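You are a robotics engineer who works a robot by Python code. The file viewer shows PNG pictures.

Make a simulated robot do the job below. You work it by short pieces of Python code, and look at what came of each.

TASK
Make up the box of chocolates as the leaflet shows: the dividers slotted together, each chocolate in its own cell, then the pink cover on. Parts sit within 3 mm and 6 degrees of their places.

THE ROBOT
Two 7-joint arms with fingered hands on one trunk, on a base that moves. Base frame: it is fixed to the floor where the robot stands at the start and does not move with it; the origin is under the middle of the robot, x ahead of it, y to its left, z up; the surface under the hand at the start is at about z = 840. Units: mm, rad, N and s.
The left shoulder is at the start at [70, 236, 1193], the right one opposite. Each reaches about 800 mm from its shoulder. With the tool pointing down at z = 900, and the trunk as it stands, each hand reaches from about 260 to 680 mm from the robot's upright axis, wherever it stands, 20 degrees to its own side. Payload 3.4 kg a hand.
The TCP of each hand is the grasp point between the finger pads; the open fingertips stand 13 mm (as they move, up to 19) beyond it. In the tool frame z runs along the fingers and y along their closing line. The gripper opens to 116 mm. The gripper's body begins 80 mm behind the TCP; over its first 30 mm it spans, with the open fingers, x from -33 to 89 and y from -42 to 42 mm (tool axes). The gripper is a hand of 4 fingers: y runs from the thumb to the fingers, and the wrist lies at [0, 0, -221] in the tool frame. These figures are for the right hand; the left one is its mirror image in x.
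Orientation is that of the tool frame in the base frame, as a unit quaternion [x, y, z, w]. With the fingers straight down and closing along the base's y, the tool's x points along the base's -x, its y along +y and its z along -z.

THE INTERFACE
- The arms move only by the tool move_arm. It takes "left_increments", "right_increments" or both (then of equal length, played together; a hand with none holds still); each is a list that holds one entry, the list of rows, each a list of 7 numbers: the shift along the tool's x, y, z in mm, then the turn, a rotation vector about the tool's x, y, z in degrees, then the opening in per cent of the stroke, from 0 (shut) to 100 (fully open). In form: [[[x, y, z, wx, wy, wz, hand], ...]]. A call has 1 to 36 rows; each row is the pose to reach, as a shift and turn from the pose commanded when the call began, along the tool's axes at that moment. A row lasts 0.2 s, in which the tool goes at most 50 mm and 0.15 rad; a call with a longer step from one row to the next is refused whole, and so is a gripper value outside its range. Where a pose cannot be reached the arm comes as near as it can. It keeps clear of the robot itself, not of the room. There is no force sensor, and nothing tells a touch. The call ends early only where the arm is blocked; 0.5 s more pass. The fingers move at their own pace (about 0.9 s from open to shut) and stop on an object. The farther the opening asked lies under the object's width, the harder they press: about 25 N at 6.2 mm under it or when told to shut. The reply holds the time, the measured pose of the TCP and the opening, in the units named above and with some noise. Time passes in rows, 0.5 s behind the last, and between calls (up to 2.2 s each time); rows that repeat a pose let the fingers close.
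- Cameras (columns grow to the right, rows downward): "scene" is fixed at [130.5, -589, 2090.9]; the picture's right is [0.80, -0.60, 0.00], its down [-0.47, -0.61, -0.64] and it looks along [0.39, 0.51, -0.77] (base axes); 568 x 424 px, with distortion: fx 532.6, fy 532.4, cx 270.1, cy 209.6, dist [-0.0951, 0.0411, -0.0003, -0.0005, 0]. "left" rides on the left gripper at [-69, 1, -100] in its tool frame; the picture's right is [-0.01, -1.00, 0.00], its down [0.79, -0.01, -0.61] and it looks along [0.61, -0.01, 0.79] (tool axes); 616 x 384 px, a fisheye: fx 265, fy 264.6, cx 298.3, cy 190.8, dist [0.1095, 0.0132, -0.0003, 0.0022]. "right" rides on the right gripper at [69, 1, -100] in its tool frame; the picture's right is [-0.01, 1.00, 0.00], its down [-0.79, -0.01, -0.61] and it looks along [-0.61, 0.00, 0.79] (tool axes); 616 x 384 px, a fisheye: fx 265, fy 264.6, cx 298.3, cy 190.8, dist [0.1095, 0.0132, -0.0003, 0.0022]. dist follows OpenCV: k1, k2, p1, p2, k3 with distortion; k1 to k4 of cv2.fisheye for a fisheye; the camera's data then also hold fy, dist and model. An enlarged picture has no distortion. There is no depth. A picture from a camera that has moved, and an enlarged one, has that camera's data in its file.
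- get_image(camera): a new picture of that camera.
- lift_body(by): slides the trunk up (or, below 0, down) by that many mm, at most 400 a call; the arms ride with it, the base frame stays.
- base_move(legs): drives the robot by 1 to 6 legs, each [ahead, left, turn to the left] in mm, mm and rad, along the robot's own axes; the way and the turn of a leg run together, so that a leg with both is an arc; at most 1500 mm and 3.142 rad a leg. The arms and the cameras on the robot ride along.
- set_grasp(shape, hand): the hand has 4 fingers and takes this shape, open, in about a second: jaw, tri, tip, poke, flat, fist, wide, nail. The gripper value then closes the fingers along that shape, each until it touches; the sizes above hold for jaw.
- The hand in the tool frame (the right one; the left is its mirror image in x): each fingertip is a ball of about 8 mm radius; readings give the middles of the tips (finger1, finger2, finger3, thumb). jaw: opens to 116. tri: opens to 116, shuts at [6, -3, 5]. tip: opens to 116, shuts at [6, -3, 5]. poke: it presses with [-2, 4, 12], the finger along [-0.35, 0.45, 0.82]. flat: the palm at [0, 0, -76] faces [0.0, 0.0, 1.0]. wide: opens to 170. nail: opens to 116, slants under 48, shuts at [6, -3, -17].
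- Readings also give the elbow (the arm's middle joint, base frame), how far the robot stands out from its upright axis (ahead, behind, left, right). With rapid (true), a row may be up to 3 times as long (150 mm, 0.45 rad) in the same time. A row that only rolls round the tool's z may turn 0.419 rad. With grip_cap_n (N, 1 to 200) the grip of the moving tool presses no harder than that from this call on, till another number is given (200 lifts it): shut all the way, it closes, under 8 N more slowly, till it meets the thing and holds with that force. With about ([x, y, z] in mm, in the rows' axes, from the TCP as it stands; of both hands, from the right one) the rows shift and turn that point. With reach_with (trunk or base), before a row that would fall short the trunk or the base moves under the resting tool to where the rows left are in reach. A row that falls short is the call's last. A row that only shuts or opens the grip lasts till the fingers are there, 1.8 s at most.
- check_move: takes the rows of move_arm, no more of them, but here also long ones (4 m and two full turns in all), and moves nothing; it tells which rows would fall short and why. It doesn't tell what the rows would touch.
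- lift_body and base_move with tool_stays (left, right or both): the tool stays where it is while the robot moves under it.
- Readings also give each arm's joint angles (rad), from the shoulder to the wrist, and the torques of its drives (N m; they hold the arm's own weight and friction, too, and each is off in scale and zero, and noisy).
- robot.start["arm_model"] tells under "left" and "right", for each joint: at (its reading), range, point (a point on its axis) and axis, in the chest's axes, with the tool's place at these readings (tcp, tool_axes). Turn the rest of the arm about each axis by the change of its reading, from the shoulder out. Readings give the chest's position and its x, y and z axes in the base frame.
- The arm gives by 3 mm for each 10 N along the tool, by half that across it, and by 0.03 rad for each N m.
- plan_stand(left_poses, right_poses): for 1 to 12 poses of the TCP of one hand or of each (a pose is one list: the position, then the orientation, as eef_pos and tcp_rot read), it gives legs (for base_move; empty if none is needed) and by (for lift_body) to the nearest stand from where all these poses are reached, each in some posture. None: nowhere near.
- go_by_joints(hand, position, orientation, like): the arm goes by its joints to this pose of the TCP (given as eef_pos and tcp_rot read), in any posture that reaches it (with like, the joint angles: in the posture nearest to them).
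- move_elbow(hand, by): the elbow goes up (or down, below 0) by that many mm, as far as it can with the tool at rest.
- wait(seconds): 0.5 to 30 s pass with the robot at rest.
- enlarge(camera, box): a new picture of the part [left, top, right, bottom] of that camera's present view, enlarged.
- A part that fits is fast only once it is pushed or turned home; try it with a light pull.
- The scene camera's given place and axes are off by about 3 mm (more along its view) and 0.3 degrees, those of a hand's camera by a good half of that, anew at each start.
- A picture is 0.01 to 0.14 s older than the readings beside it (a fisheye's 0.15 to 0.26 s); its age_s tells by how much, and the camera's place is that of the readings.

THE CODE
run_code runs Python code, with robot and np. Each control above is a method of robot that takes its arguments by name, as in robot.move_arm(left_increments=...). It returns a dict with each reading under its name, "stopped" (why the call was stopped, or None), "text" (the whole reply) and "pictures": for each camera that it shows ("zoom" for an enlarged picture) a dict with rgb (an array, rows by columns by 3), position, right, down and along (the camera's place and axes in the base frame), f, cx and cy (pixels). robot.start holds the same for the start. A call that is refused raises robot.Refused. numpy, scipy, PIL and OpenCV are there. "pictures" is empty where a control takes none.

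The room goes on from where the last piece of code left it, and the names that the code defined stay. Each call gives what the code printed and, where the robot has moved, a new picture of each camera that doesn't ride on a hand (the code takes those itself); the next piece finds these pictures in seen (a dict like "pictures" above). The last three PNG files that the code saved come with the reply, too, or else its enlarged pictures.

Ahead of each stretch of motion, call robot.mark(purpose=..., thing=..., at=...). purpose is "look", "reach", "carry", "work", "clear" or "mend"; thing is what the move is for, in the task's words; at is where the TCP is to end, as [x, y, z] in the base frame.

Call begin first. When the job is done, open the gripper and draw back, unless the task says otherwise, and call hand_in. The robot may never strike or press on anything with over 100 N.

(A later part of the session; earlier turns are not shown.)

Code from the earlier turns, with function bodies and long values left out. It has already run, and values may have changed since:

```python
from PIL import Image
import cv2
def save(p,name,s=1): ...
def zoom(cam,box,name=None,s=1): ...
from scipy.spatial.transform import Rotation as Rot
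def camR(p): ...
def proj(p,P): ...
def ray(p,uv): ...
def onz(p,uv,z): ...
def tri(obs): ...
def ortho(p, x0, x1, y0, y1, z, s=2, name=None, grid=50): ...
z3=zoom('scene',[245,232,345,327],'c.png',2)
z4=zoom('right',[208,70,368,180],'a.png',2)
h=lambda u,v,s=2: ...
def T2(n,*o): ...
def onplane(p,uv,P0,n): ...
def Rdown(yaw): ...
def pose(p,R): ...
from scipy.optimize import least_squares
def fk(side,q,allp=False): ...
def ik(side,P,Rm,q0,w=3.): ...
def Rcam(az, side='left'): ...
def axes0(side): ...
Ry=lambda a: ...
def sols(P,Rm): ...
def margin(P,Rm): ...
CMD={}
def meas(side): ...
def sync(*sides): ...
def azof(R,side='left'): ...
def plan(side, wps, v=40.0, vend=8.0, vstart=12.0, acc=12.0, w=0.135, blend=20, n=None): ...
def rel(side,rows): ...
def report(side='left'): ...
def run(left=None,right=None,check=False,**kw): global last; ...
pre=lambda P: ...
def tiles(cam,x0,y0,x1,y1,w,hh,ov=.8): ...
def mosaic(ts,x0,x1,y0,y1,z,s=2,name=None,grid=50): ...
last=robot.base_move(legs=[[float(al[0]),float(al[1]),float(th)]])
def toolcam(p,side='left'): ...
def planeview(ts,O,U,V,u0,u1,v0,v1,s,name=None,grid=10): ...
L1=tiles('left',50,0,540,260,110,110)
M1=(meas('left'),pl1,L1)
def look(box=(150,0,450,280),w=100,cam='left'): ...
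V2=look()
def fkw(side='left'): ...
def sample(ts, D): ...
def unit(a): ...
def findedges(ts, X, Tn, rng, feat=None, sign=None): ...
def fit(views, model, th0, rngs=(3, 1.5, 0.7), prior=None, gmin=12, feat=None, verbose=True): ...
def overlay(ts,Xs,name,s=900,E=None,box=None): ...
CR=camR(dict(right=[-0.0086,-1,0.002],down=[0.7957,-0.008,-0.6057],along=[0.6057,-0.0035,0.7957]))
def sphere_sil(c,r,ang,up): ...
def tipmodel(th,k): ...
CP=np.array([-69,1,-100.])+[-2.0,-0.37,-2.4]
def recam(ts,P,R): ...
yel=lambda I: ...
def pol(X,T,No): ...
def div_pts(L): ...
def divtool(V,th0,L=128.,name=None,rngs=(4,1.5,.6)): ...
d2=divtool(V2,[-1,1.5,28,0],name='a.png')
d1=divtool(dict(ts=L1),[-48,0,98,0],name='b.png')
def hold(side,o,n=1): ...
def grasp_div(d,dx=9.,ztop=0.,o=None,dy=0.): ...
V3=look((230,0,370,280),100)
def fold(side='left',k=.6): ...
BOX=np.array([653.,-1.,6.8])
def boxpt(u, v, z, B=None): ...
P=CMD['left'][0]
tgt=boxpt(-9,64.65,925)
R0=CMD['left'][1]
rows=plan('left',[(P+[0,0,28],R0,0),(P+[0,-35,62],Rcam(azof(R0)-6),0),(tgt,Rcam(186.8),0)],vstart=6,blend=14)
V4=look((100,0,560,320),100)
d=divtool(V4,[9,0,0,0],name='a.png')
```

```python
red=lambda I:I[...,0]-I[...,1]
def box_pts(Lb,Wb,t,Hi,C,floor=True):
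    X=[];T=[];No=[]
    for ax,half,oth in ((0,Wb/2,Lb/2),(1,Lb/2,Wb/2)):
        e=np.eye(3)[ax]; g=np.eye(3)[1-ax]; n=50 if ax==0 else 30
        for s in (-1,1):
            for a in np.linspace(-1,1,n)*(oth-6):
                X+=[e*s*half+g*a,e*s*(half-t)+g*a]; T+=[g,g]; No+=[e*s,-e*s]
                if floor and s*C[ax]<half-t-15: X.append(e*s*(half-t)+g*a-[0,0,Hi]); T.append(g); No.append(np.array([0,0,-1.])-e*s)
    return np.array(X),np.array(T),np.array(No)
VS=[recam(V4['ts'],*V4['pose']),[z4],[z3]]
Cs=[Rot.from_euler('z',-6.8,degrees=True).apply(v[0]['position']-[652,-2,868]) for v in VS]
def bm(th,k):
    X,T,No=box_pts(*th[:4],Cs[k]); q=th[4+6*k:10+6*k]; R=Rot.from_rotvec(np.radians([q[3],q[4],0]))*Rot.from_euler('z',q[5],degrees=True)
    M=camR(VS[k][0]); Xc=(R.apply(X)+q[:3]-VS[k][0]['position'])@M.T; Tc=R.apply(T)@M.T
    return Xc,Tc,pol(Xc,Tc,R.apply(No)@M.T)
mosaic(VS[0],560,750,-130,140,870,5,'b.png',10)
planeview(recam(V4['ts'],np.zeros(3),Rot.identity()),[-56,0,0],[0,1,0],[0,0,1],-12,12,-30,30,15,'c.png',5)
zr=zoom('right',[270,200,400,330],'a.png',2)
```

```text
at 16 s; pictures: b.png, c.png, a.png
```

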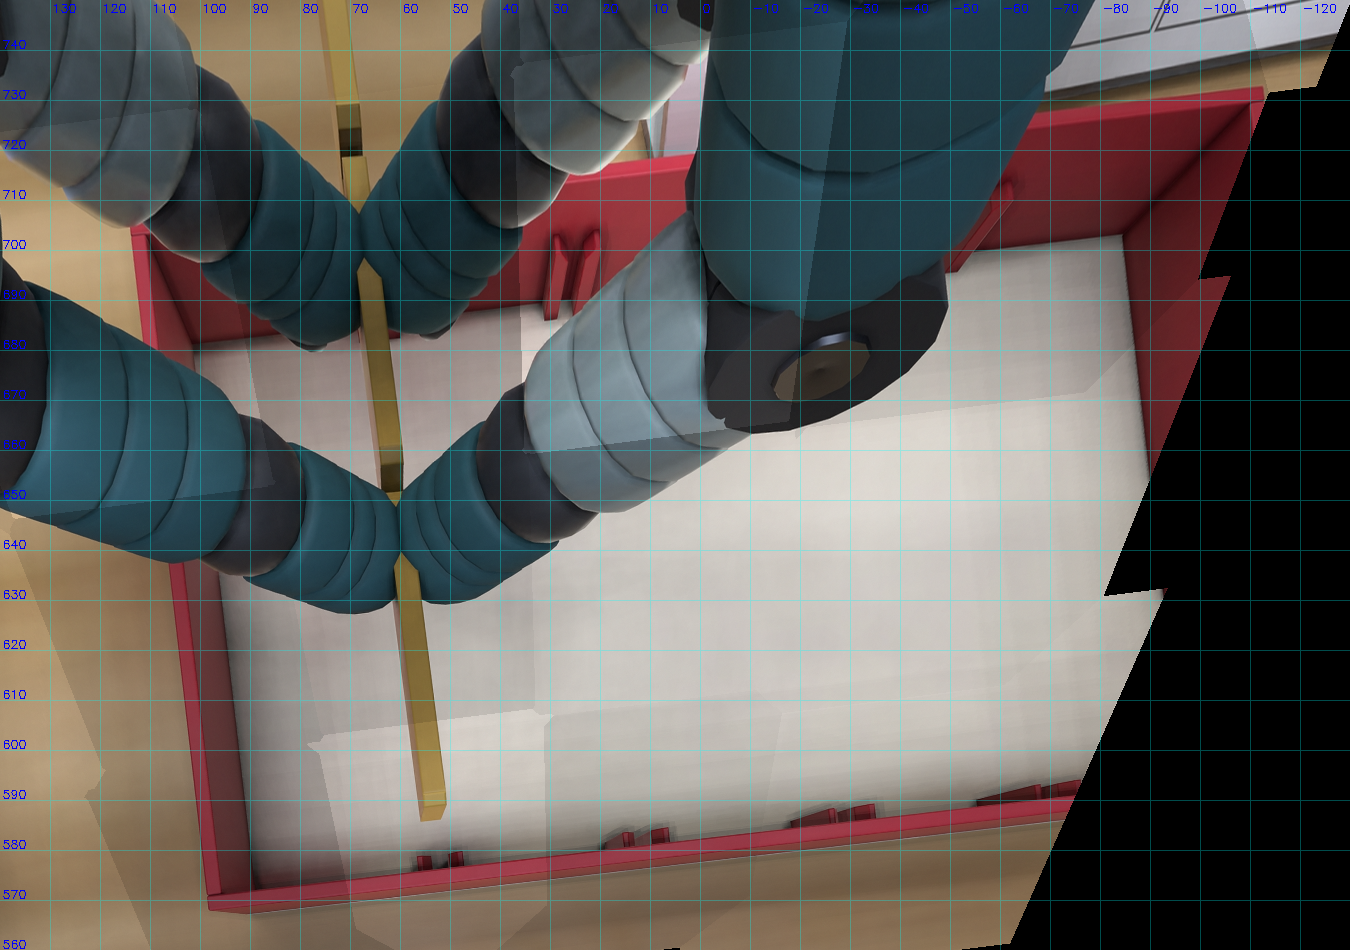

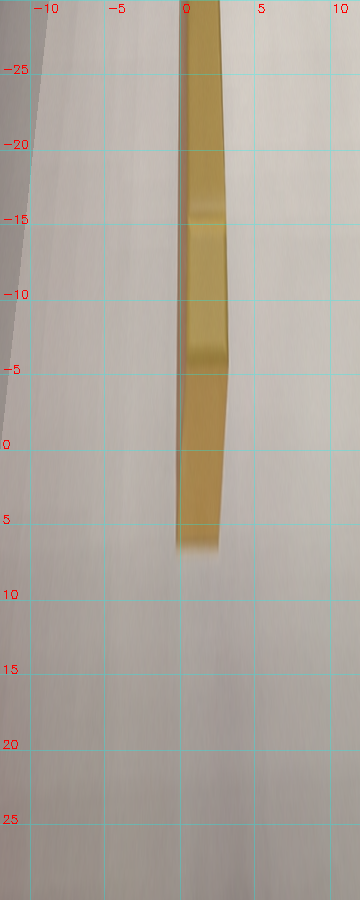

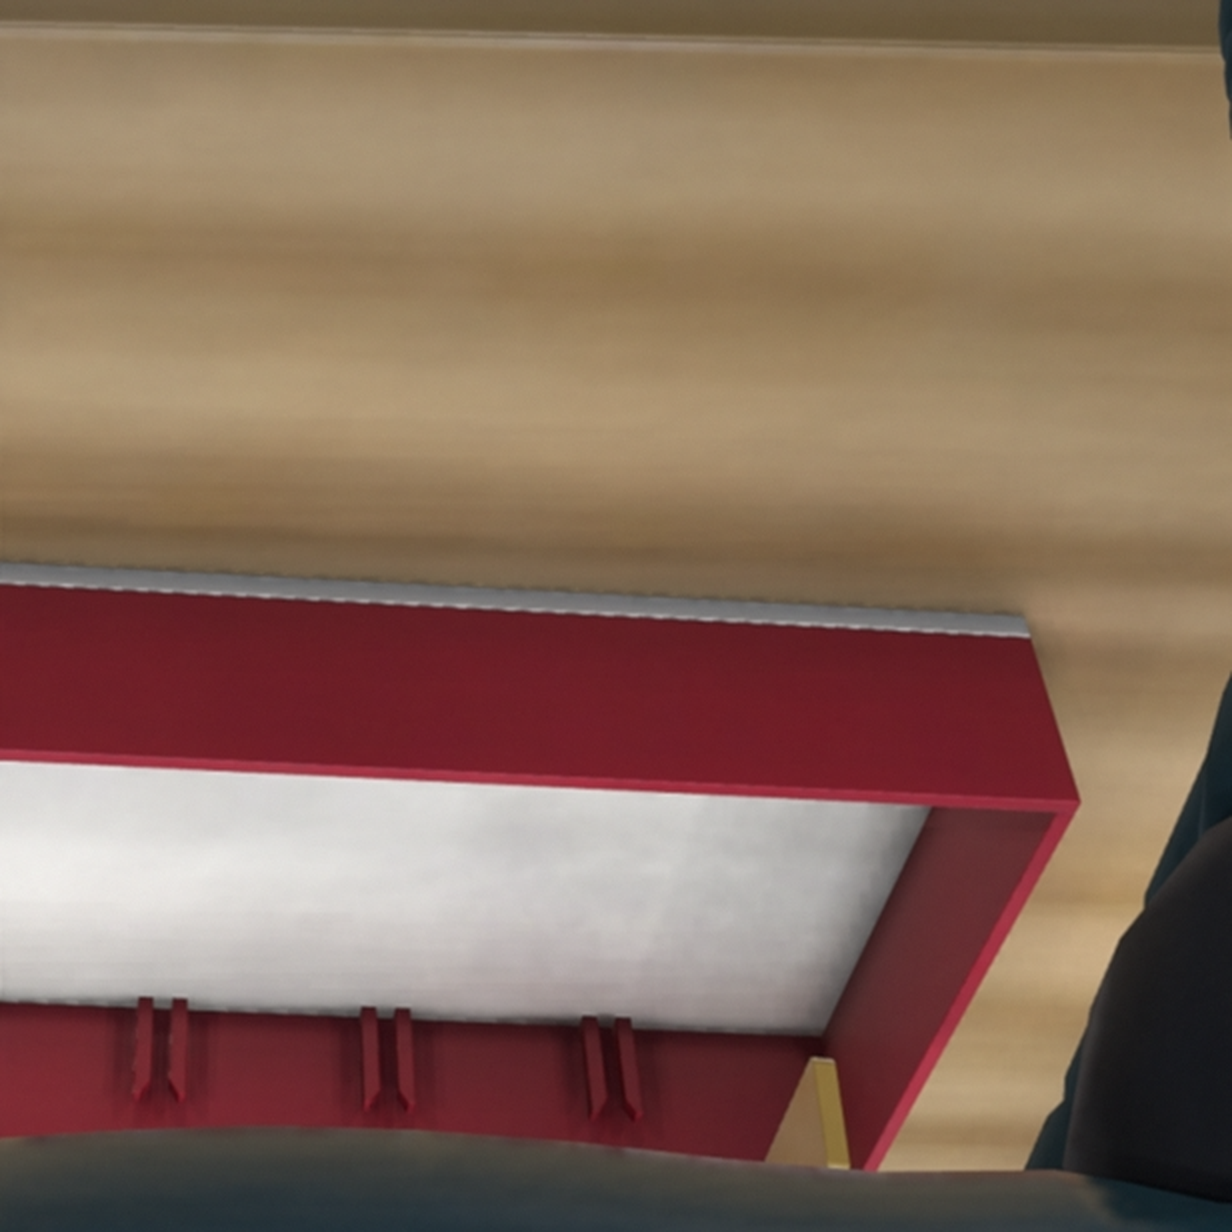

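```python
V4['ts']+=tiles('left',20,30,200,230,90,90)
VS=[recam(V4['ts'],*V4['pose']),[z4],[z3]]
th0=[224,136,2.6,28, 650.5,-5,872,0,0,6.8, 651.2,-3,865,0,0,6.8, 649,-3,866,0,0,6.8]
def pri(t):
    r=[]
    for k in range(3):
        q=t[4+6*k:10+6*k]; r+=[(q[2]-869)*(.1 if k==2 else .03),q[3]*.3,q[4]*.3]
    return np.array(r)
thb,E=fit(VS,bm,th0,rngs=(5,3,1.5,1,.7),prior=pri,gmin=8,feat=red); print(thb[:4]); print(thb[4:].reshape(3,6))
for k,n in enumerate('abc'): overlay(VS[k],[bm(thb,k)[0]],n+'.png')
```

```text
Traceback (most recent call last):
  File "code30", line 10, in <module>
    thb,E=fit(VS,bm,th0,rngs=(5,3,1.5,1,.7),prior=pri,gmin=8,feat=red); print(thb[:4]); print(thb[4:].reshape(3,6))
          ~~~^^^^^^^^^^^^^^^^^^^^^^^^^^^^^^^^^^^^^^^^^^^^^^^^^^^^^^^^^
  File "code23", line 44, in fit
    s=least_squares(f,th,loss='cauchy',f_scale=max(.1,rng/6)); th=s.x
  File "code23", line 42, in f
    r=[np.einsum('ij,ij->i',model(t,k)[0],E[k][1])[E[k][2]] for k in range(len(views))]
       ~~~~~~~~~^^^^^^^^^^^^^^^^^^^^^^^^^^^^^^^^^^
ValueError: operands could not be broadcast together with remapped shapes [original->remapped]: (320,3)->(320,3) (430,3)->(430,3)
at 16 s; pictures: 135_zoom.png, 136_zoom.png, 137_zoom.png
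```

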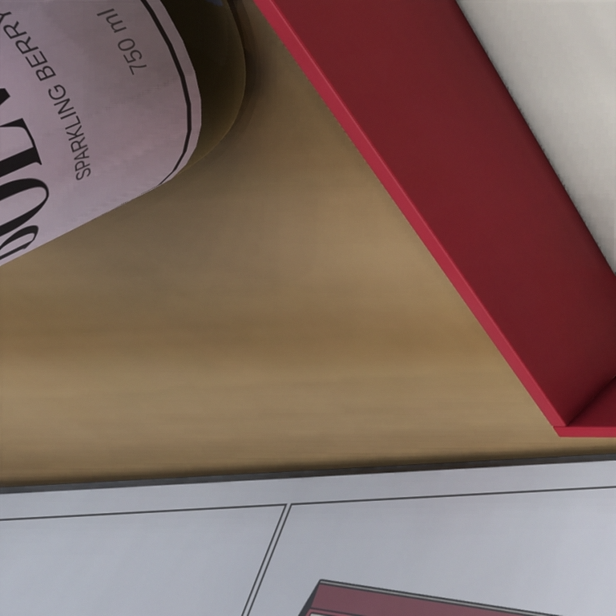

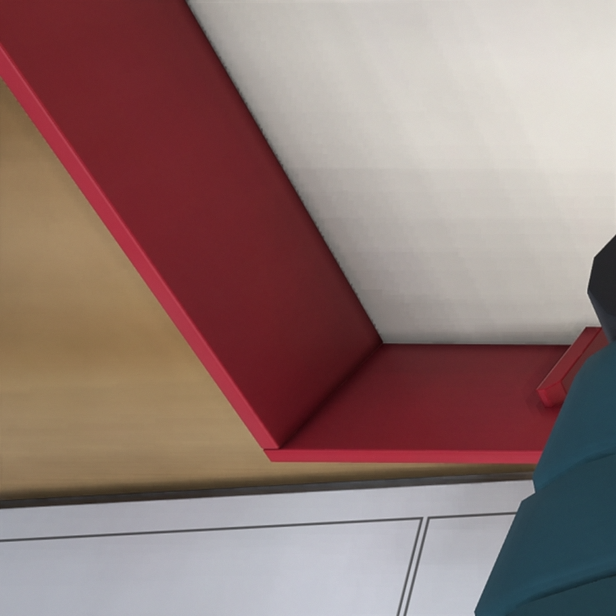

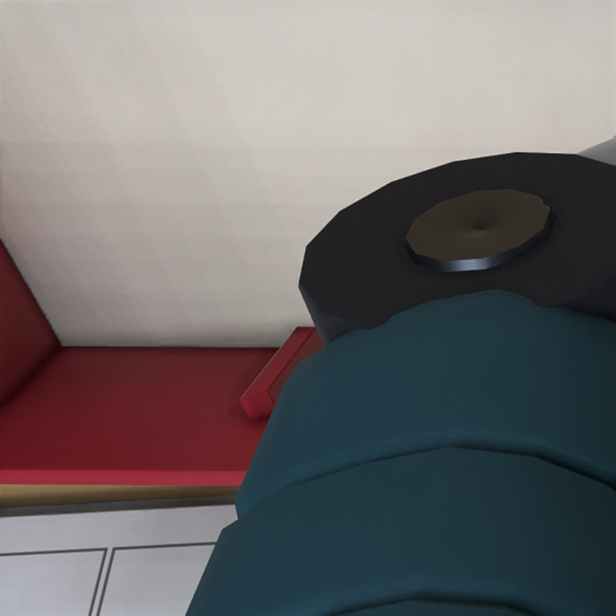

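```python
from functools import lru_cache
def box_pts(Lb,Wb,t,Hi,C,floor=True):
    X=[];T=[];No=[]
    for ax,half,oth,h0 in ((0,Wb/2,Lb/2,65),(1,Lb/2,Wb/2,109)):
        e=np.eye(3)[ax]; g=np.eye(3)[1-ax]; n=50 if ax==0 else 30; A=(np.linspace(-1,1,n)*(oth-6))[:,None]*g; G=np.tile(g,(n,1)); o=np.ones((n,1))
        for s in (-1,1):
            X+=[A+e*s*half,A+e*s*(half-t)]; T+=[G,G]; No+=[o*e*s,-o*e*s]
            if floor and s*C[ax]<h0-15: X.append(A+e*s*(half-t)-[0,0,Hi]); T.append(G); No.append(o*(np.array([0,0,-1.])-e*s))
    return np.concatenate(X),np.concatenate(T),np.concatenate(No)
def pri(t,w=1):
    r=list((t[:4]-np.array([224,136,2.6,28]))*w*np.array([1,1,10,1]))
    for k in range(3):
        q=t[4+6*k:10+6*k]; r+=[(q[2]-869)*(.1 if k==2 else .03),q[3]*.5,q[4]*.5]
    return np.array(r)
for k,n in enumerate('abc'): overlay(VS[k],[bm(np.array(th0,float),k)[0]],n+'.png')
```

```text
at 16 s; pictures: a.png, b.png, c.png
```

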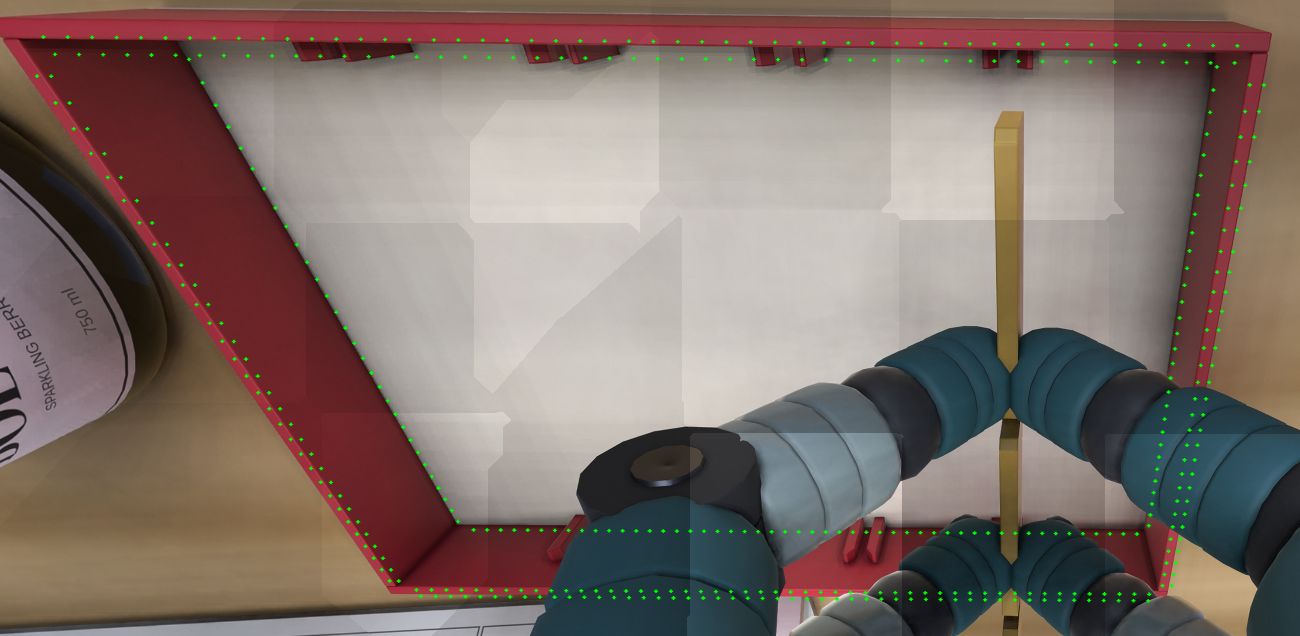

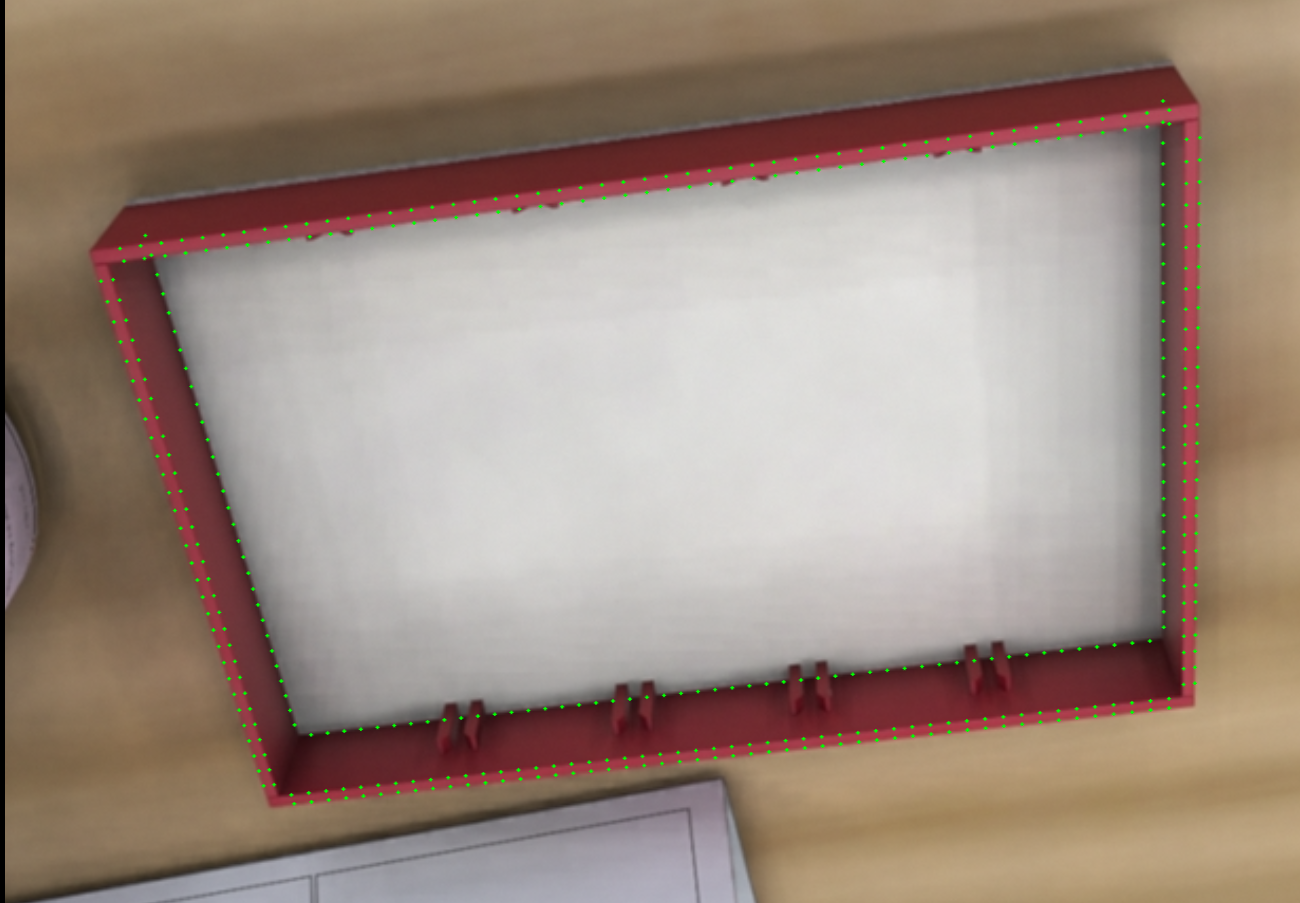

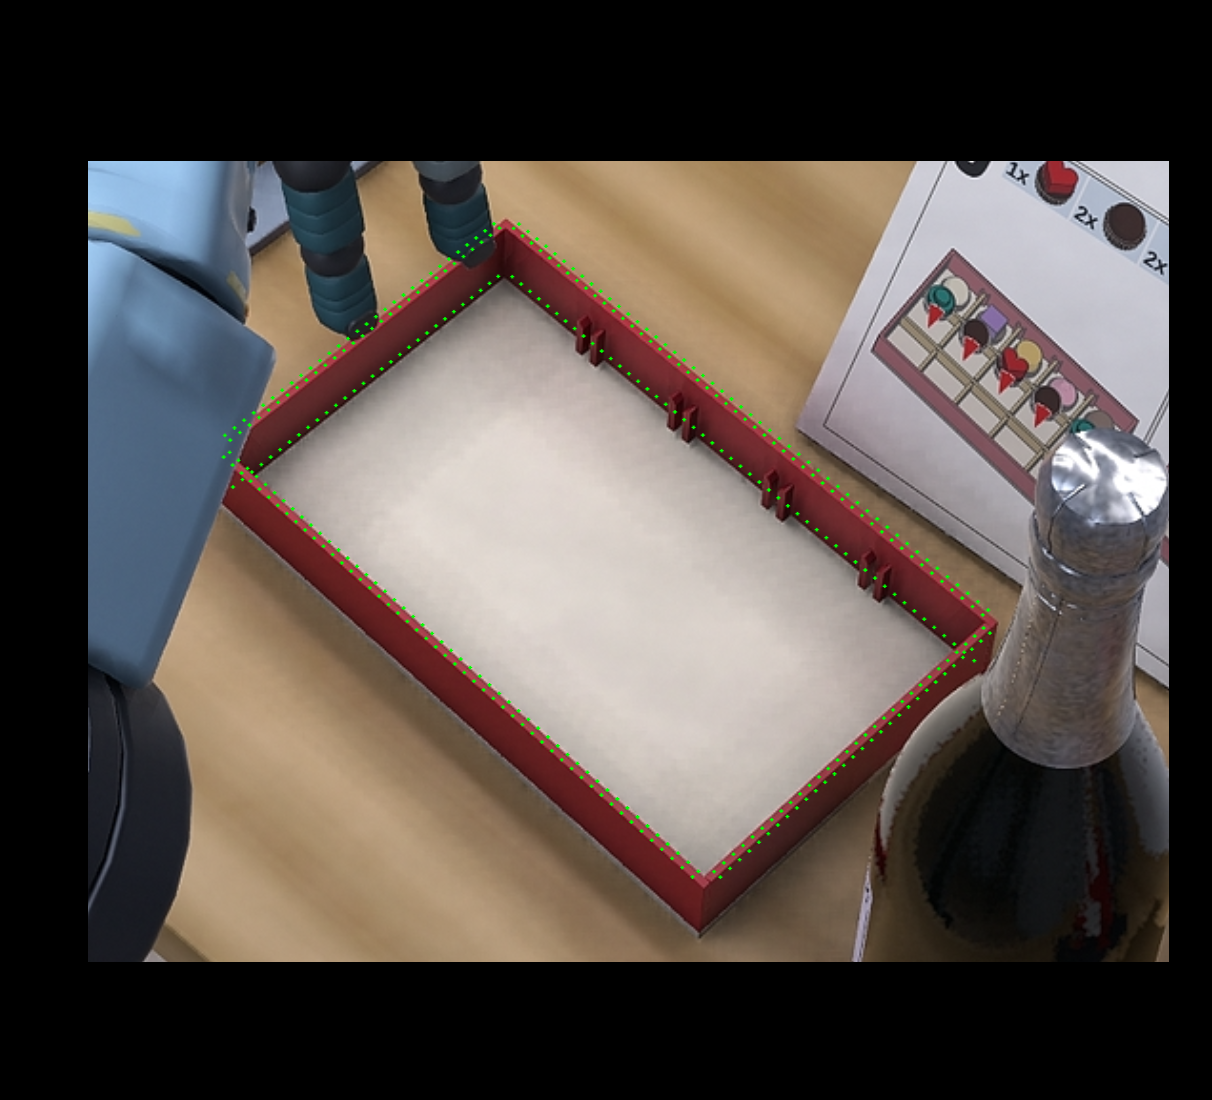

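```python
def fit(views,model,th0,rngs=(3,1.5,.7),prior=None,gmin=12,feat=None,verbose=True):
    th=np.array(th0,float)
    for rng in rngs:
        E=[]
        for k,ts in enumerate(views):
            o=model(th,k); dm,nm,g=findedges(ts,o[0],o[1],rng,feat,o[2] if len(o)>2 else None); E.append((dm,nm*np.linalg.norm(o[0],axis=1)[:,None],g>gmin))
        def f(t):
            r=[np.einsum('ij,ij->i',unit(model(t,k)[0]),E[k][1])[E[k][2]] for k in range(len(views))]
            return np.concatenate(r+([prior(t)] if prior else []))
        s=least_squares(f,th,loss='cauchy',f_scale=max(.1,rng/6)); th=s.x
    r=f(th)
    if verbose: print('n',len(r),'inl',int((abs(r)<.25).sum()),'med %.3f'%np.median(abs(r)))
    return th,E
th0=[224,136,2.6,28, 648.5,-4.5,872,0,0,6.8, 651.2,-3,865,0,0,6.8, 648.5,-3.5,866,0,0,6.8]
thb,E=fit(VS,bm,th0,rngs=(2,1.5,1,.7),prior=lambda t:pri(t,.1),gmin=8,feat=red); print(thb[:4]); print(thb[4:].reshape(3,6))
overlay(VS[0],[bm(thb,0)[0]],'a.png')
```

```text
n 1110 inl 1093 med 0.045
[221.49 135.26   2.9   28.3 ]
[[647.61  -5.14 874.31  -0.22  -0.02   6.61]
 [648.77  -3.07 870.18   0.07   0.05   6.89]
 [646.87  -4.65 868.82   0.03   0.2    6.93]]
at 16 s; pictures: a.png
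```

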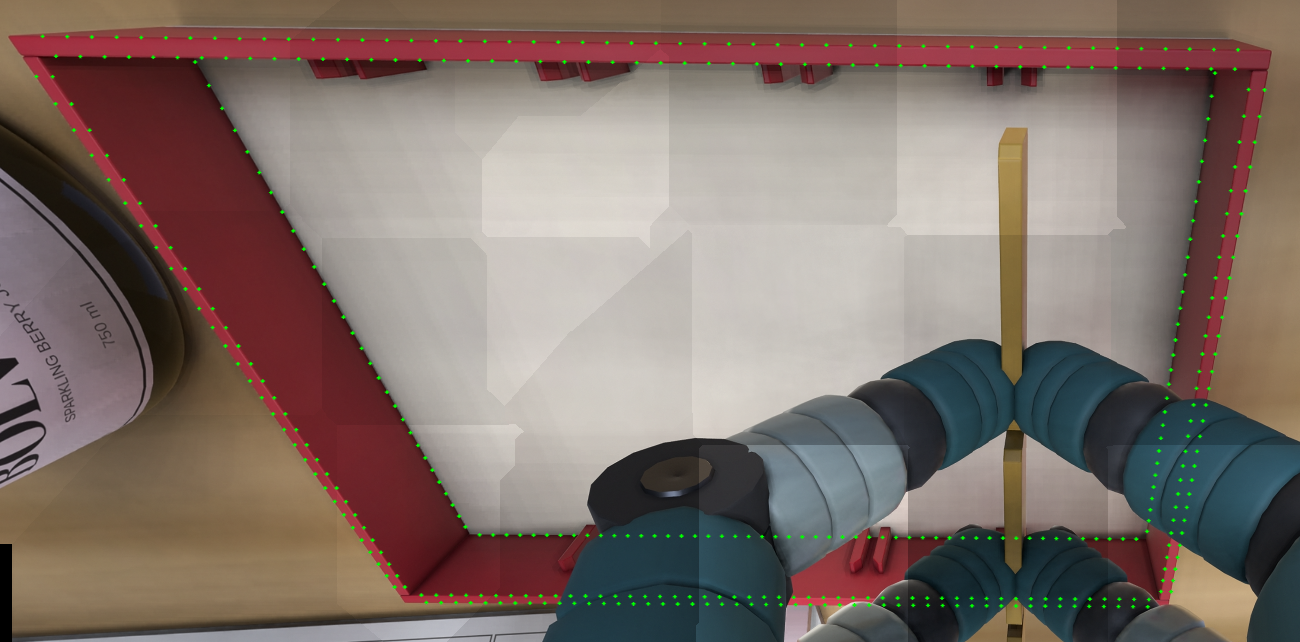

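```python
BD=thb[:4].copy(); HI=BD[3]
def setcam(ts,C,M):
    o=[]
    for p in ts:
        q=dict(p); q['position']=np.array(C); q['right'],q['down'],q['along']=M; o.append(q)
    return o
def boxfit(ts,q0,rngs=(2.5,1.5,.7),name=None,floor=True,tw=.3,verbose=True):
    # q0: floor centre x,y,z, tilt x,y, yaw. returns q and tiles with cameras in the box frame
    q0=np.array(q0,float); M=camR(ts[0]); C=ts[0]['position']
    RR=lambda q:Rot.from_rotvec(np.radians([q[3],q[4],0]))*Rot.from_euler('z',q[5],degrees=True)
    X,T,No=box_pts(*BD,RR(q0).inv().apply(C-q0[:3]),floor); X=X+[0,0,HI]
    def m(q,k):
        R=RR(q); Xc=(R.apply(X)+q[:3]-C)@M.T; Tc=R.apply(T)@M.T; return Xc,Tc,pol(Xc,Tc,R.apply(No)@M.T)
    q,E=fit([ts],m,q0,rngs,prior=lambda t:(t-q0)*np.array([.02,.02,.02,tw,tw,.02]),gmin=8,feat=red,verbose=verbose)
    if name: overlay(ts,[m(q,0)[0]],name)
    R=RR(q); return q,setcam(ts,R.inv().apply(C-q[:3]),M@R.as_matrix())
def toolinbox(tb):
    R=Rot.from_matrix(camR(tb[0]).T@CR); return tb[0]['position']-R.apply(CP),R
QL=np.array([647.6,-5.1,846,-.2,0,6.6]); QS=np.array([646.9,-4.65,840.5,0,.2,6.9]); QR=np.array([648,-3,842,0,0,6.8])
q,TL=boxfit(recam(V4['ts'],*V4['pose']),QL); print(q,toolinbox(TL)[0])
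def sceneview(): return tiles('scene',242,225,342,325,94,70)
def rightview(): return tiles('right',215,245,400,335,90,90)
sv=sceneview(); QS,TS=boxfit(sv,QS,tw=2); print(QS)
rv=rightview(); q,TR=boxfit(rv,QR,rngs=(5,3,1.5,.7),name='b.png'); print(q)
def cub_pts(L,Hd=16.,th=3.,notch_top=True):
    X=[];T=[];F=[]
    al=np.arange(-L/2+3,L/2-2,2.5); nn=np.array([-21.55,21.55]+([-64.65,64.65] if L>150 else []))
    for s in (-1,1):
        for zz,sz in ((Hd,1),(0,-1)):
            for a in al:
                if (sz==1)==notch_top and abs(a-nn).min()<4: continue
                X.append([a,s*th/2,zz]); T.append([1,0,0]); F.append([[0,s,0],[0,0,sz]])
    for e in (-1,1):
        for s in (-1,1):
            for zz in np.linspace(3,Hd-3,8): X.append([e*L/2,s*th/2,zz]); T.append([0,0,1]); F.append([[e,0,0],[0,s,0]])
        for zz,sz in ((Hd-.5,1),(.5,-1)):
            for y in (-.6,0,.6): X.append([e*(L/2-.5),y,zz]); T.append([0,1,0]); F.append([[e,0,0],[0,0,sz]])
    return np.array(X,float),np.array(T,float),np.array(F,float)
def divR(q): return Rot.from_euler('ZYX',q[3:6],degrees=True)
def divfit(views,q0,L=128.,rngs=(2,1.2,.6),names=(),pw=.03):
    # q: bottom centre u,v,w, yaw,pitch,roll in the box frame
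    q0=np.array(q0,float); X,T,F=cub_pts(L,notch_top=L<150); sel=[]
    for ts in views:
        c=divR(q0).inv().apply(ts[0]['position']-q0[:3]); dd=np.einsum('nij,nj->ni',F,c-X); k=dd[:,0]*dd[:,1]<0
        sel.append(k)
    def m(q,k):
        R=divR(q); M=camR(views[k][0]); s=sel[k]; Xc=(R.apply(X[s])+q[:3]-views[k][0]['position'])@M.T; Tc=R.apply(T[s])@M.T
        return Xc,Tc,pol(Xc,Tc,R.apply(F[s].sum(1))@M.T)
    q,E=fit(views,m,q0,rngs,prior=lambda t:(t-q0)*pw,gmin=10,feat=yel)
    for k,n in enumerate(names):
        if n: overlay(views[k],[m(q,k)[0]],n)
    return q
Pt,Rt=toolinbox(TL); c0=Pt+Rt.apply([7.5,1,13.5]); print(c0,azof(Rt))
qd=divfit([TL,TS,TR],[*c0,azof(Rt)-180+.54,0,-2],names=(None,'a.png','c.png')); print(qd)
```

```text
n 309 inl 307 med 0.033
[647.62  -5.25 846.    -0.23  -0.02   6.61] [-5.63 66.93 79.36]
n 335 inl 327 med 0.053
[646.25  -5.41 841.9   -0.07   0.15   6.84]
n 323 inl 321 med 0.041
[649.38  -2.92 842.    -0.11   0.26   6.84]
[ 1.98 65.99 65.92] 180.04537218365633
n 170 inl 135 med 0.034
[ 2.81 65.19 66.38  0.58 -0.4  -1.29]
at 16 s; pictures: b.png, a.png, c.png
```

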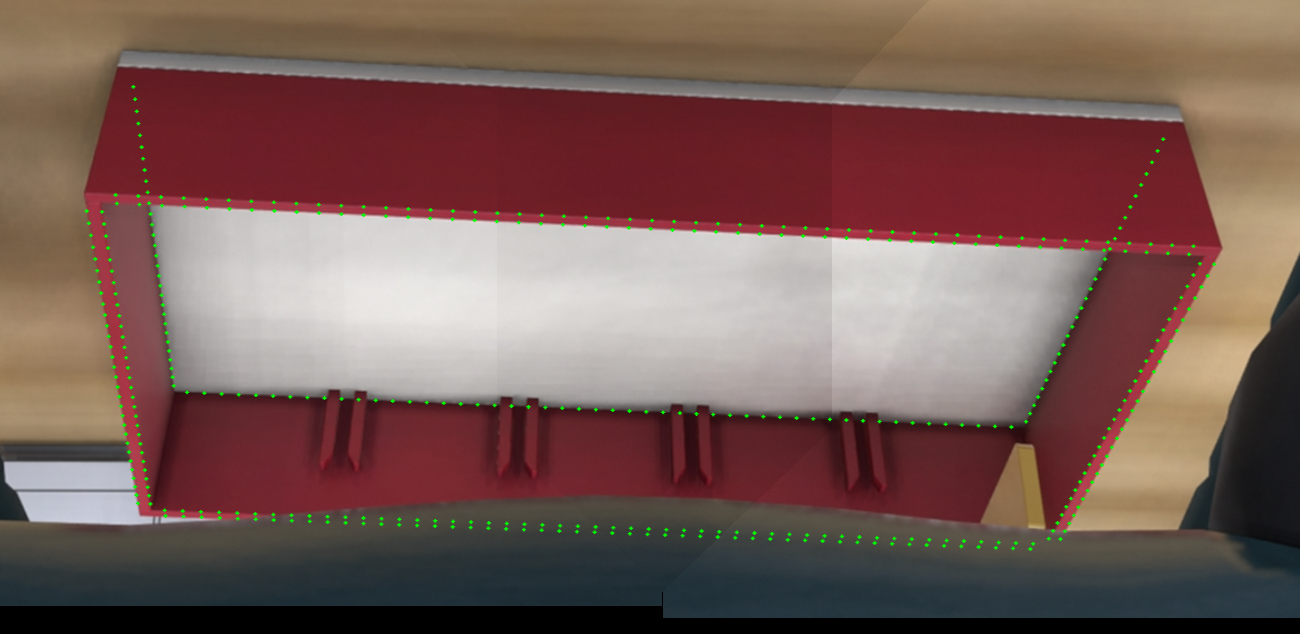

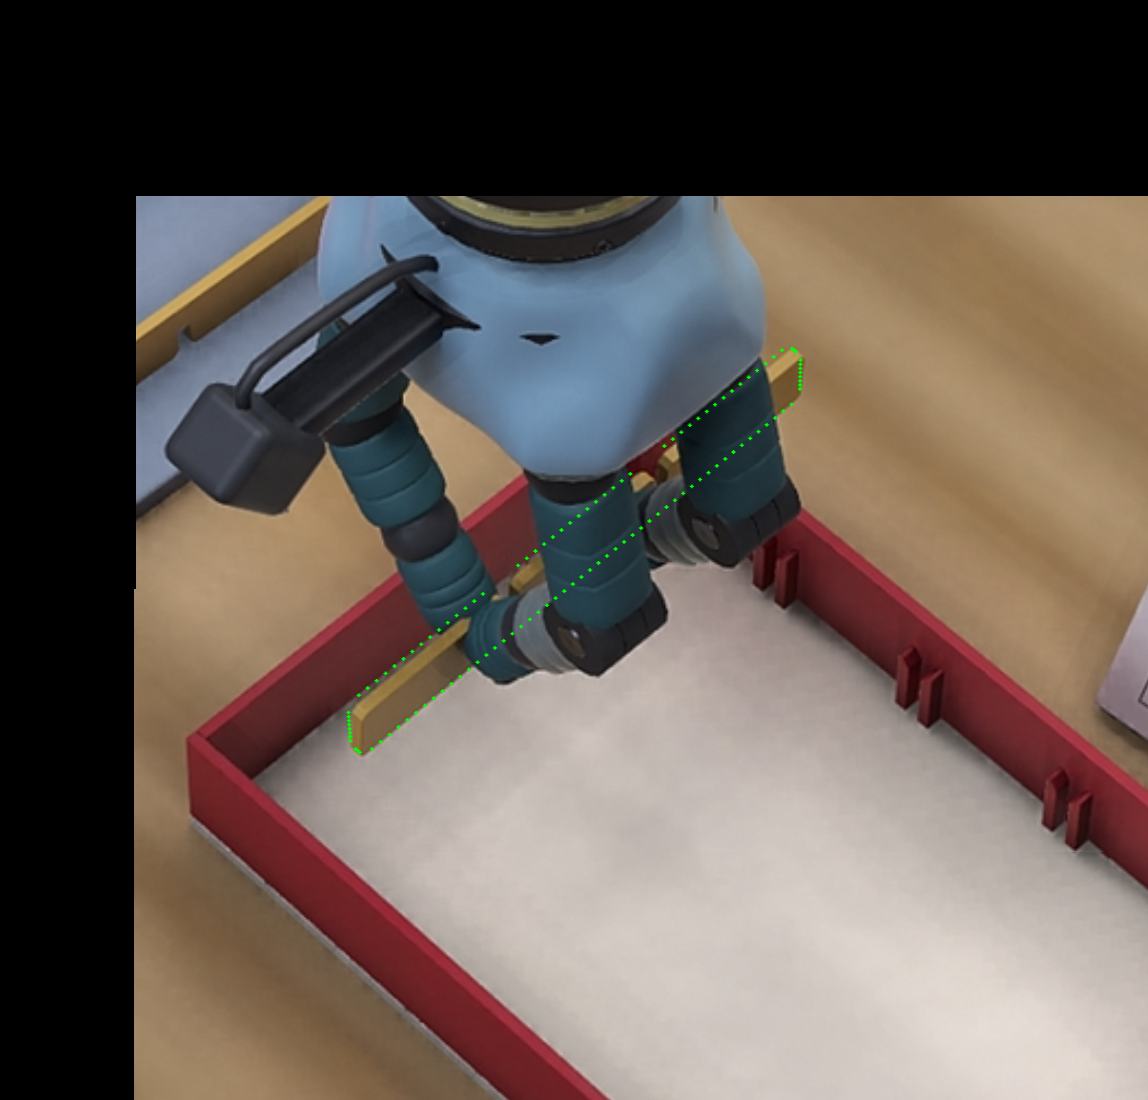

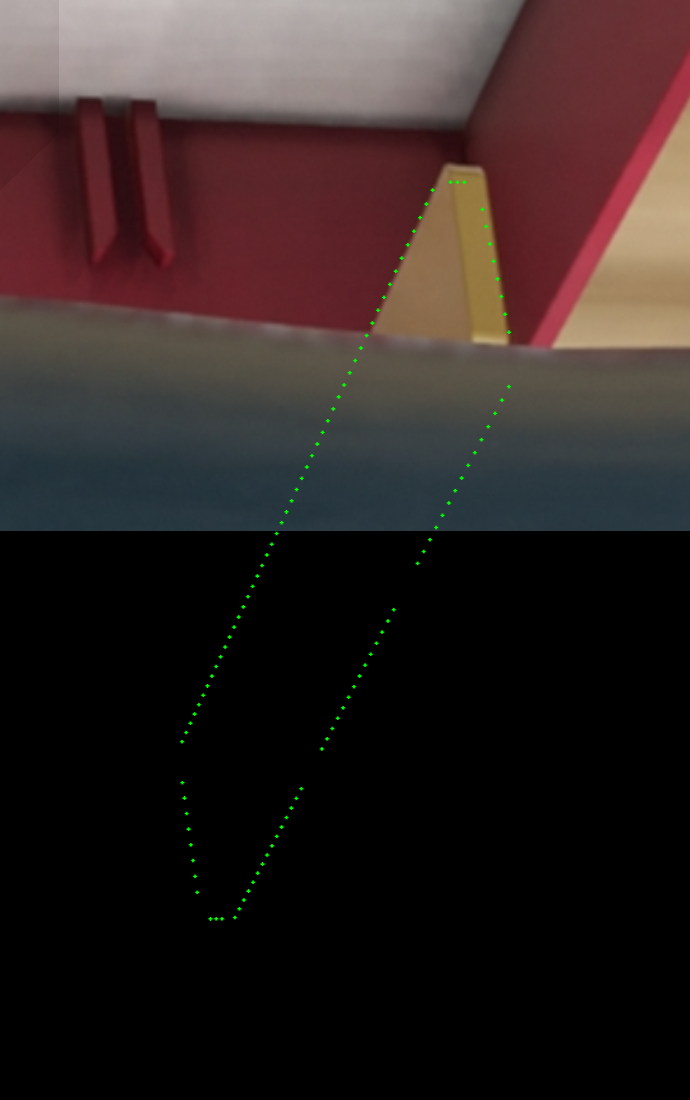

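```python
def servo(TL,qn,qt):
    Pt,Rt=toolinbox(TL); qn=np.array(qn,float); qt=np.array(qt,float); D=divR(qt)*divR(qn).inv()
    P2=qt[:3]+D.apply(Pt-qn[:3]); R2=D*Rt; P,R=CMD['left']
    return P+R.apply(Rt.inv().apply(P2-Pt)),R*(Rt.inv()*R2)
def views(right=True,box=(40,0,560,320)):
    global QS,QR,QL
    V=look(box,100); q,TL=boxfit(recam(V['ts'],*V['pose']),QL,rngs=(3,1.5,.7)); print('box by left',q); V['q']=q
    QS,TS=boxfit(sceneview(),QS,rngs=(1,.7),tw=2,verbose=False); o=[TL,TS]
    if right: q,TR=boxfit(rightview(),QR,rngs=(4,2,1,.7),verbose=False); QR=q; o.append(TR)
    Pt,Rt=toolinbox(TL); print('tool in box',Pt,'az %.2f'%azof(Rt),'z axis',Rt.apply([0,0,1])*57.3)
    return V,o
def inhand(TL,q):
    Pt,Rt=toolinbox(TL); return Rt.inv().apply(np.array(q[:3])-Pt),Rt.inv()*divR(q)
def fromhand(TL,ih):
    Pt,Rt=toolinbox(TL); return np.r_[Pt+Rt.apply(ih[0]),(Rt*ih[1]).as_euler('ZYX',degrees=True)]
ih=inhand(TL,qd)
fold()
P,R=servo(TL,qd-[.5,0,.5,0,0,0],[0,64.65,33,0,qd[4],qd[5]])
run(plan('left',[(P,R,0)],v=20,vend=4,acc=8))
V5,vw=views(); qd=divfit(vw,fromhand(vw[0],ih),names=('b.png','a.png','c.png')); print(qd)
```

```text
left t 17.0 P [630.8  59.9 892.5] dP [-2.03 -0.63  0.31] az 186.1 dR [-0.1, -0.3, -0.06] open 0.1 q [0.23, 0.89, -0.43, 1.91, 0.89, -1.67, -0.04] elb [560.0, 358.0, 1102.0] chz 1272.9
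n 273 inl 271 med 0.037
box by left [647.11  -4.58 846.15   0.05  -0.18   6.69]
tool in box [-8.54 65.97 46.35] az 179.38 z axis [  0.38  -0.18 -57.3 ]
n 204 inl 187 med 0.041
[ 0.81 65.3  32.44 -0.09 -0.71  2.68]
at 17 s; pictures: scene, b.png, a.png, c.png
```

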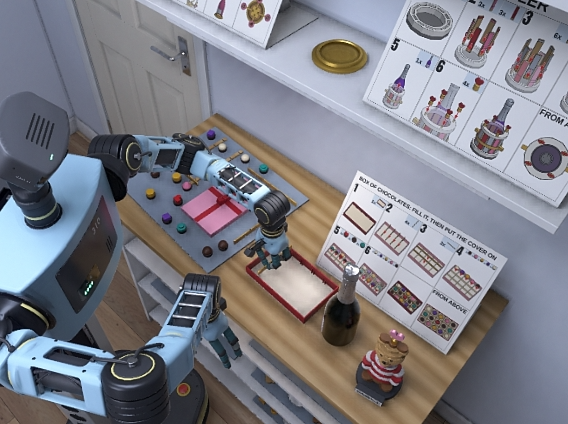

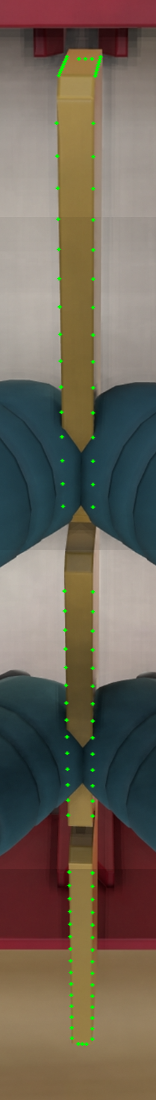

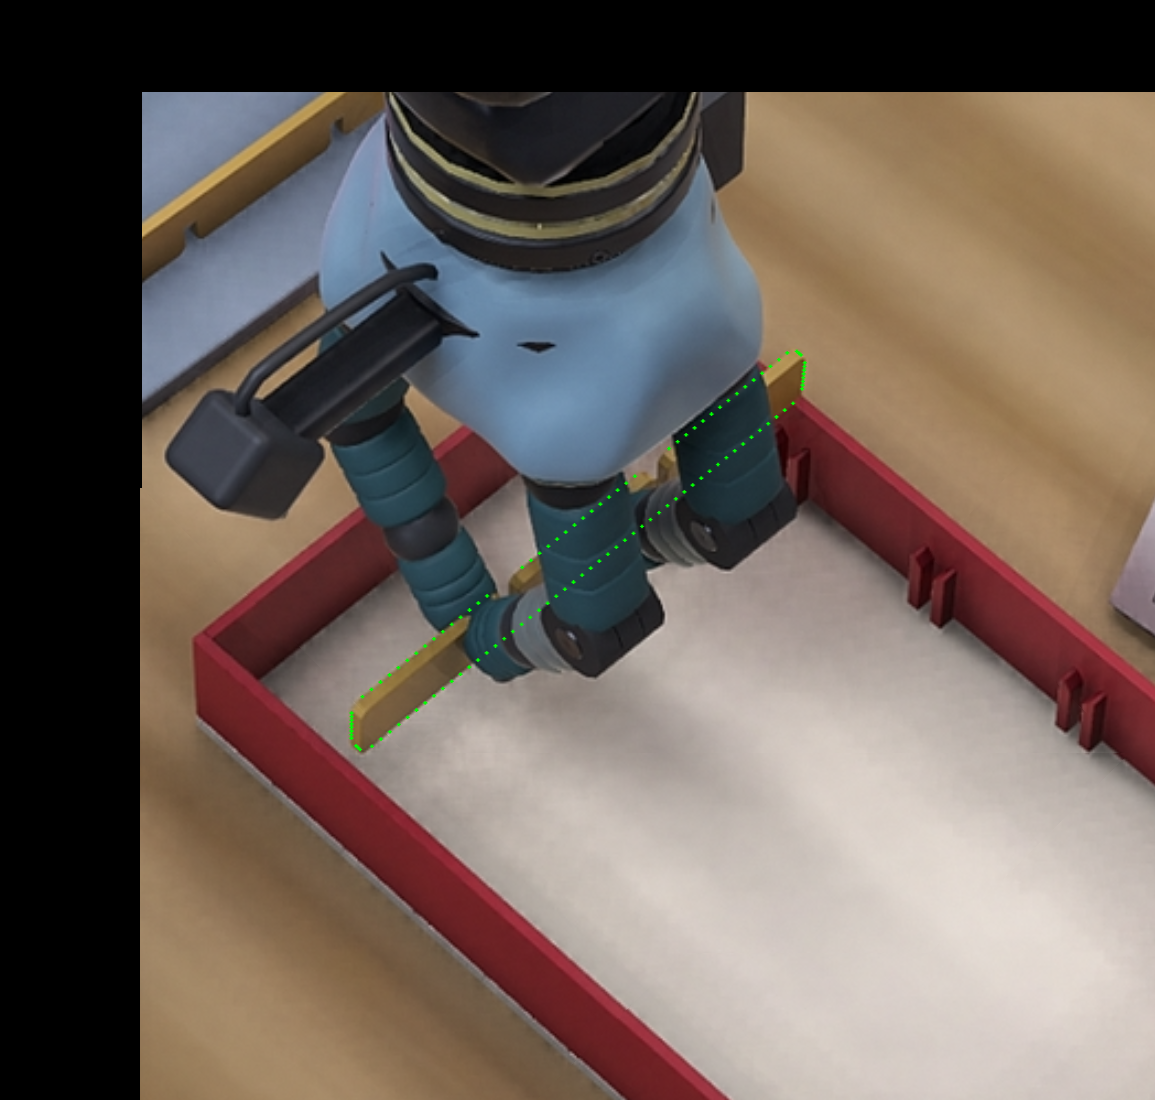

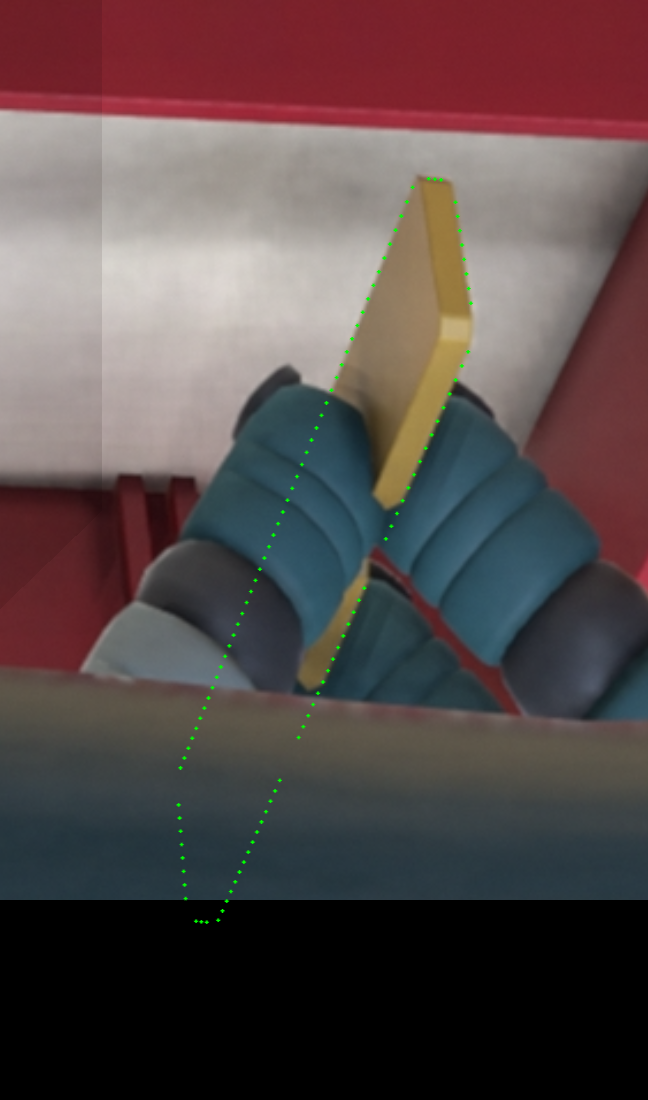

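```python
ih=inhand(vw[0],qd); print(ih[0],ih[1].as_euler('ZYX',degrees=True))
qn=qd.copy(); qn[0]=0.6
P1,R1=servo(vw[0],qn,[0,64.65,30.5,0,-.3,.7]); P2,R2=servo(vw[0],qn,[0,64.65,21,0,-.3,.7])
run([(P1,R1,0),(P1+(P2-P1)*.2,R1,0),(P1+(P2-P1)*.6,R2,0),(P2,R2,0)])
V6,vw=views(); qd=divfit(vw,fromhand(vw[0],ih),names=('b.png','a.png','c.png')); print(qd,inhand(vw[0],qd)[0])
```

```text
[ 9.26  0.52 13.98] [  -0.53    0.33 -177.14]
left t 18.1 P [631.1  59.8 881.1] dP [-1.23 -0.52  0.31] az 186.2 dR [0.3, -0.22, -0.02] open 0.1 q [0.19, 0.89, -0.42, 1.91, 0.89, -1.61, -0.05] elb [558.0, 366.0, 1100.0] chz 1272.9
n 278 inl 268 med 0.033
box by left [648.4   -4.72 844.     0.2   -0.12   6.81]
tool in box [-9.43 66.24 36.92] az 179.38 z axis [ -0.03  -1.91 -57.27]
n 203 inl 142 med 0.079
[-0.69 64.43 22.11 -0.07 -0.09 -1.45] [ 8.76  1.22 14.86]
at 18 s; pictures: scene, b.png, a.png, c.png
```

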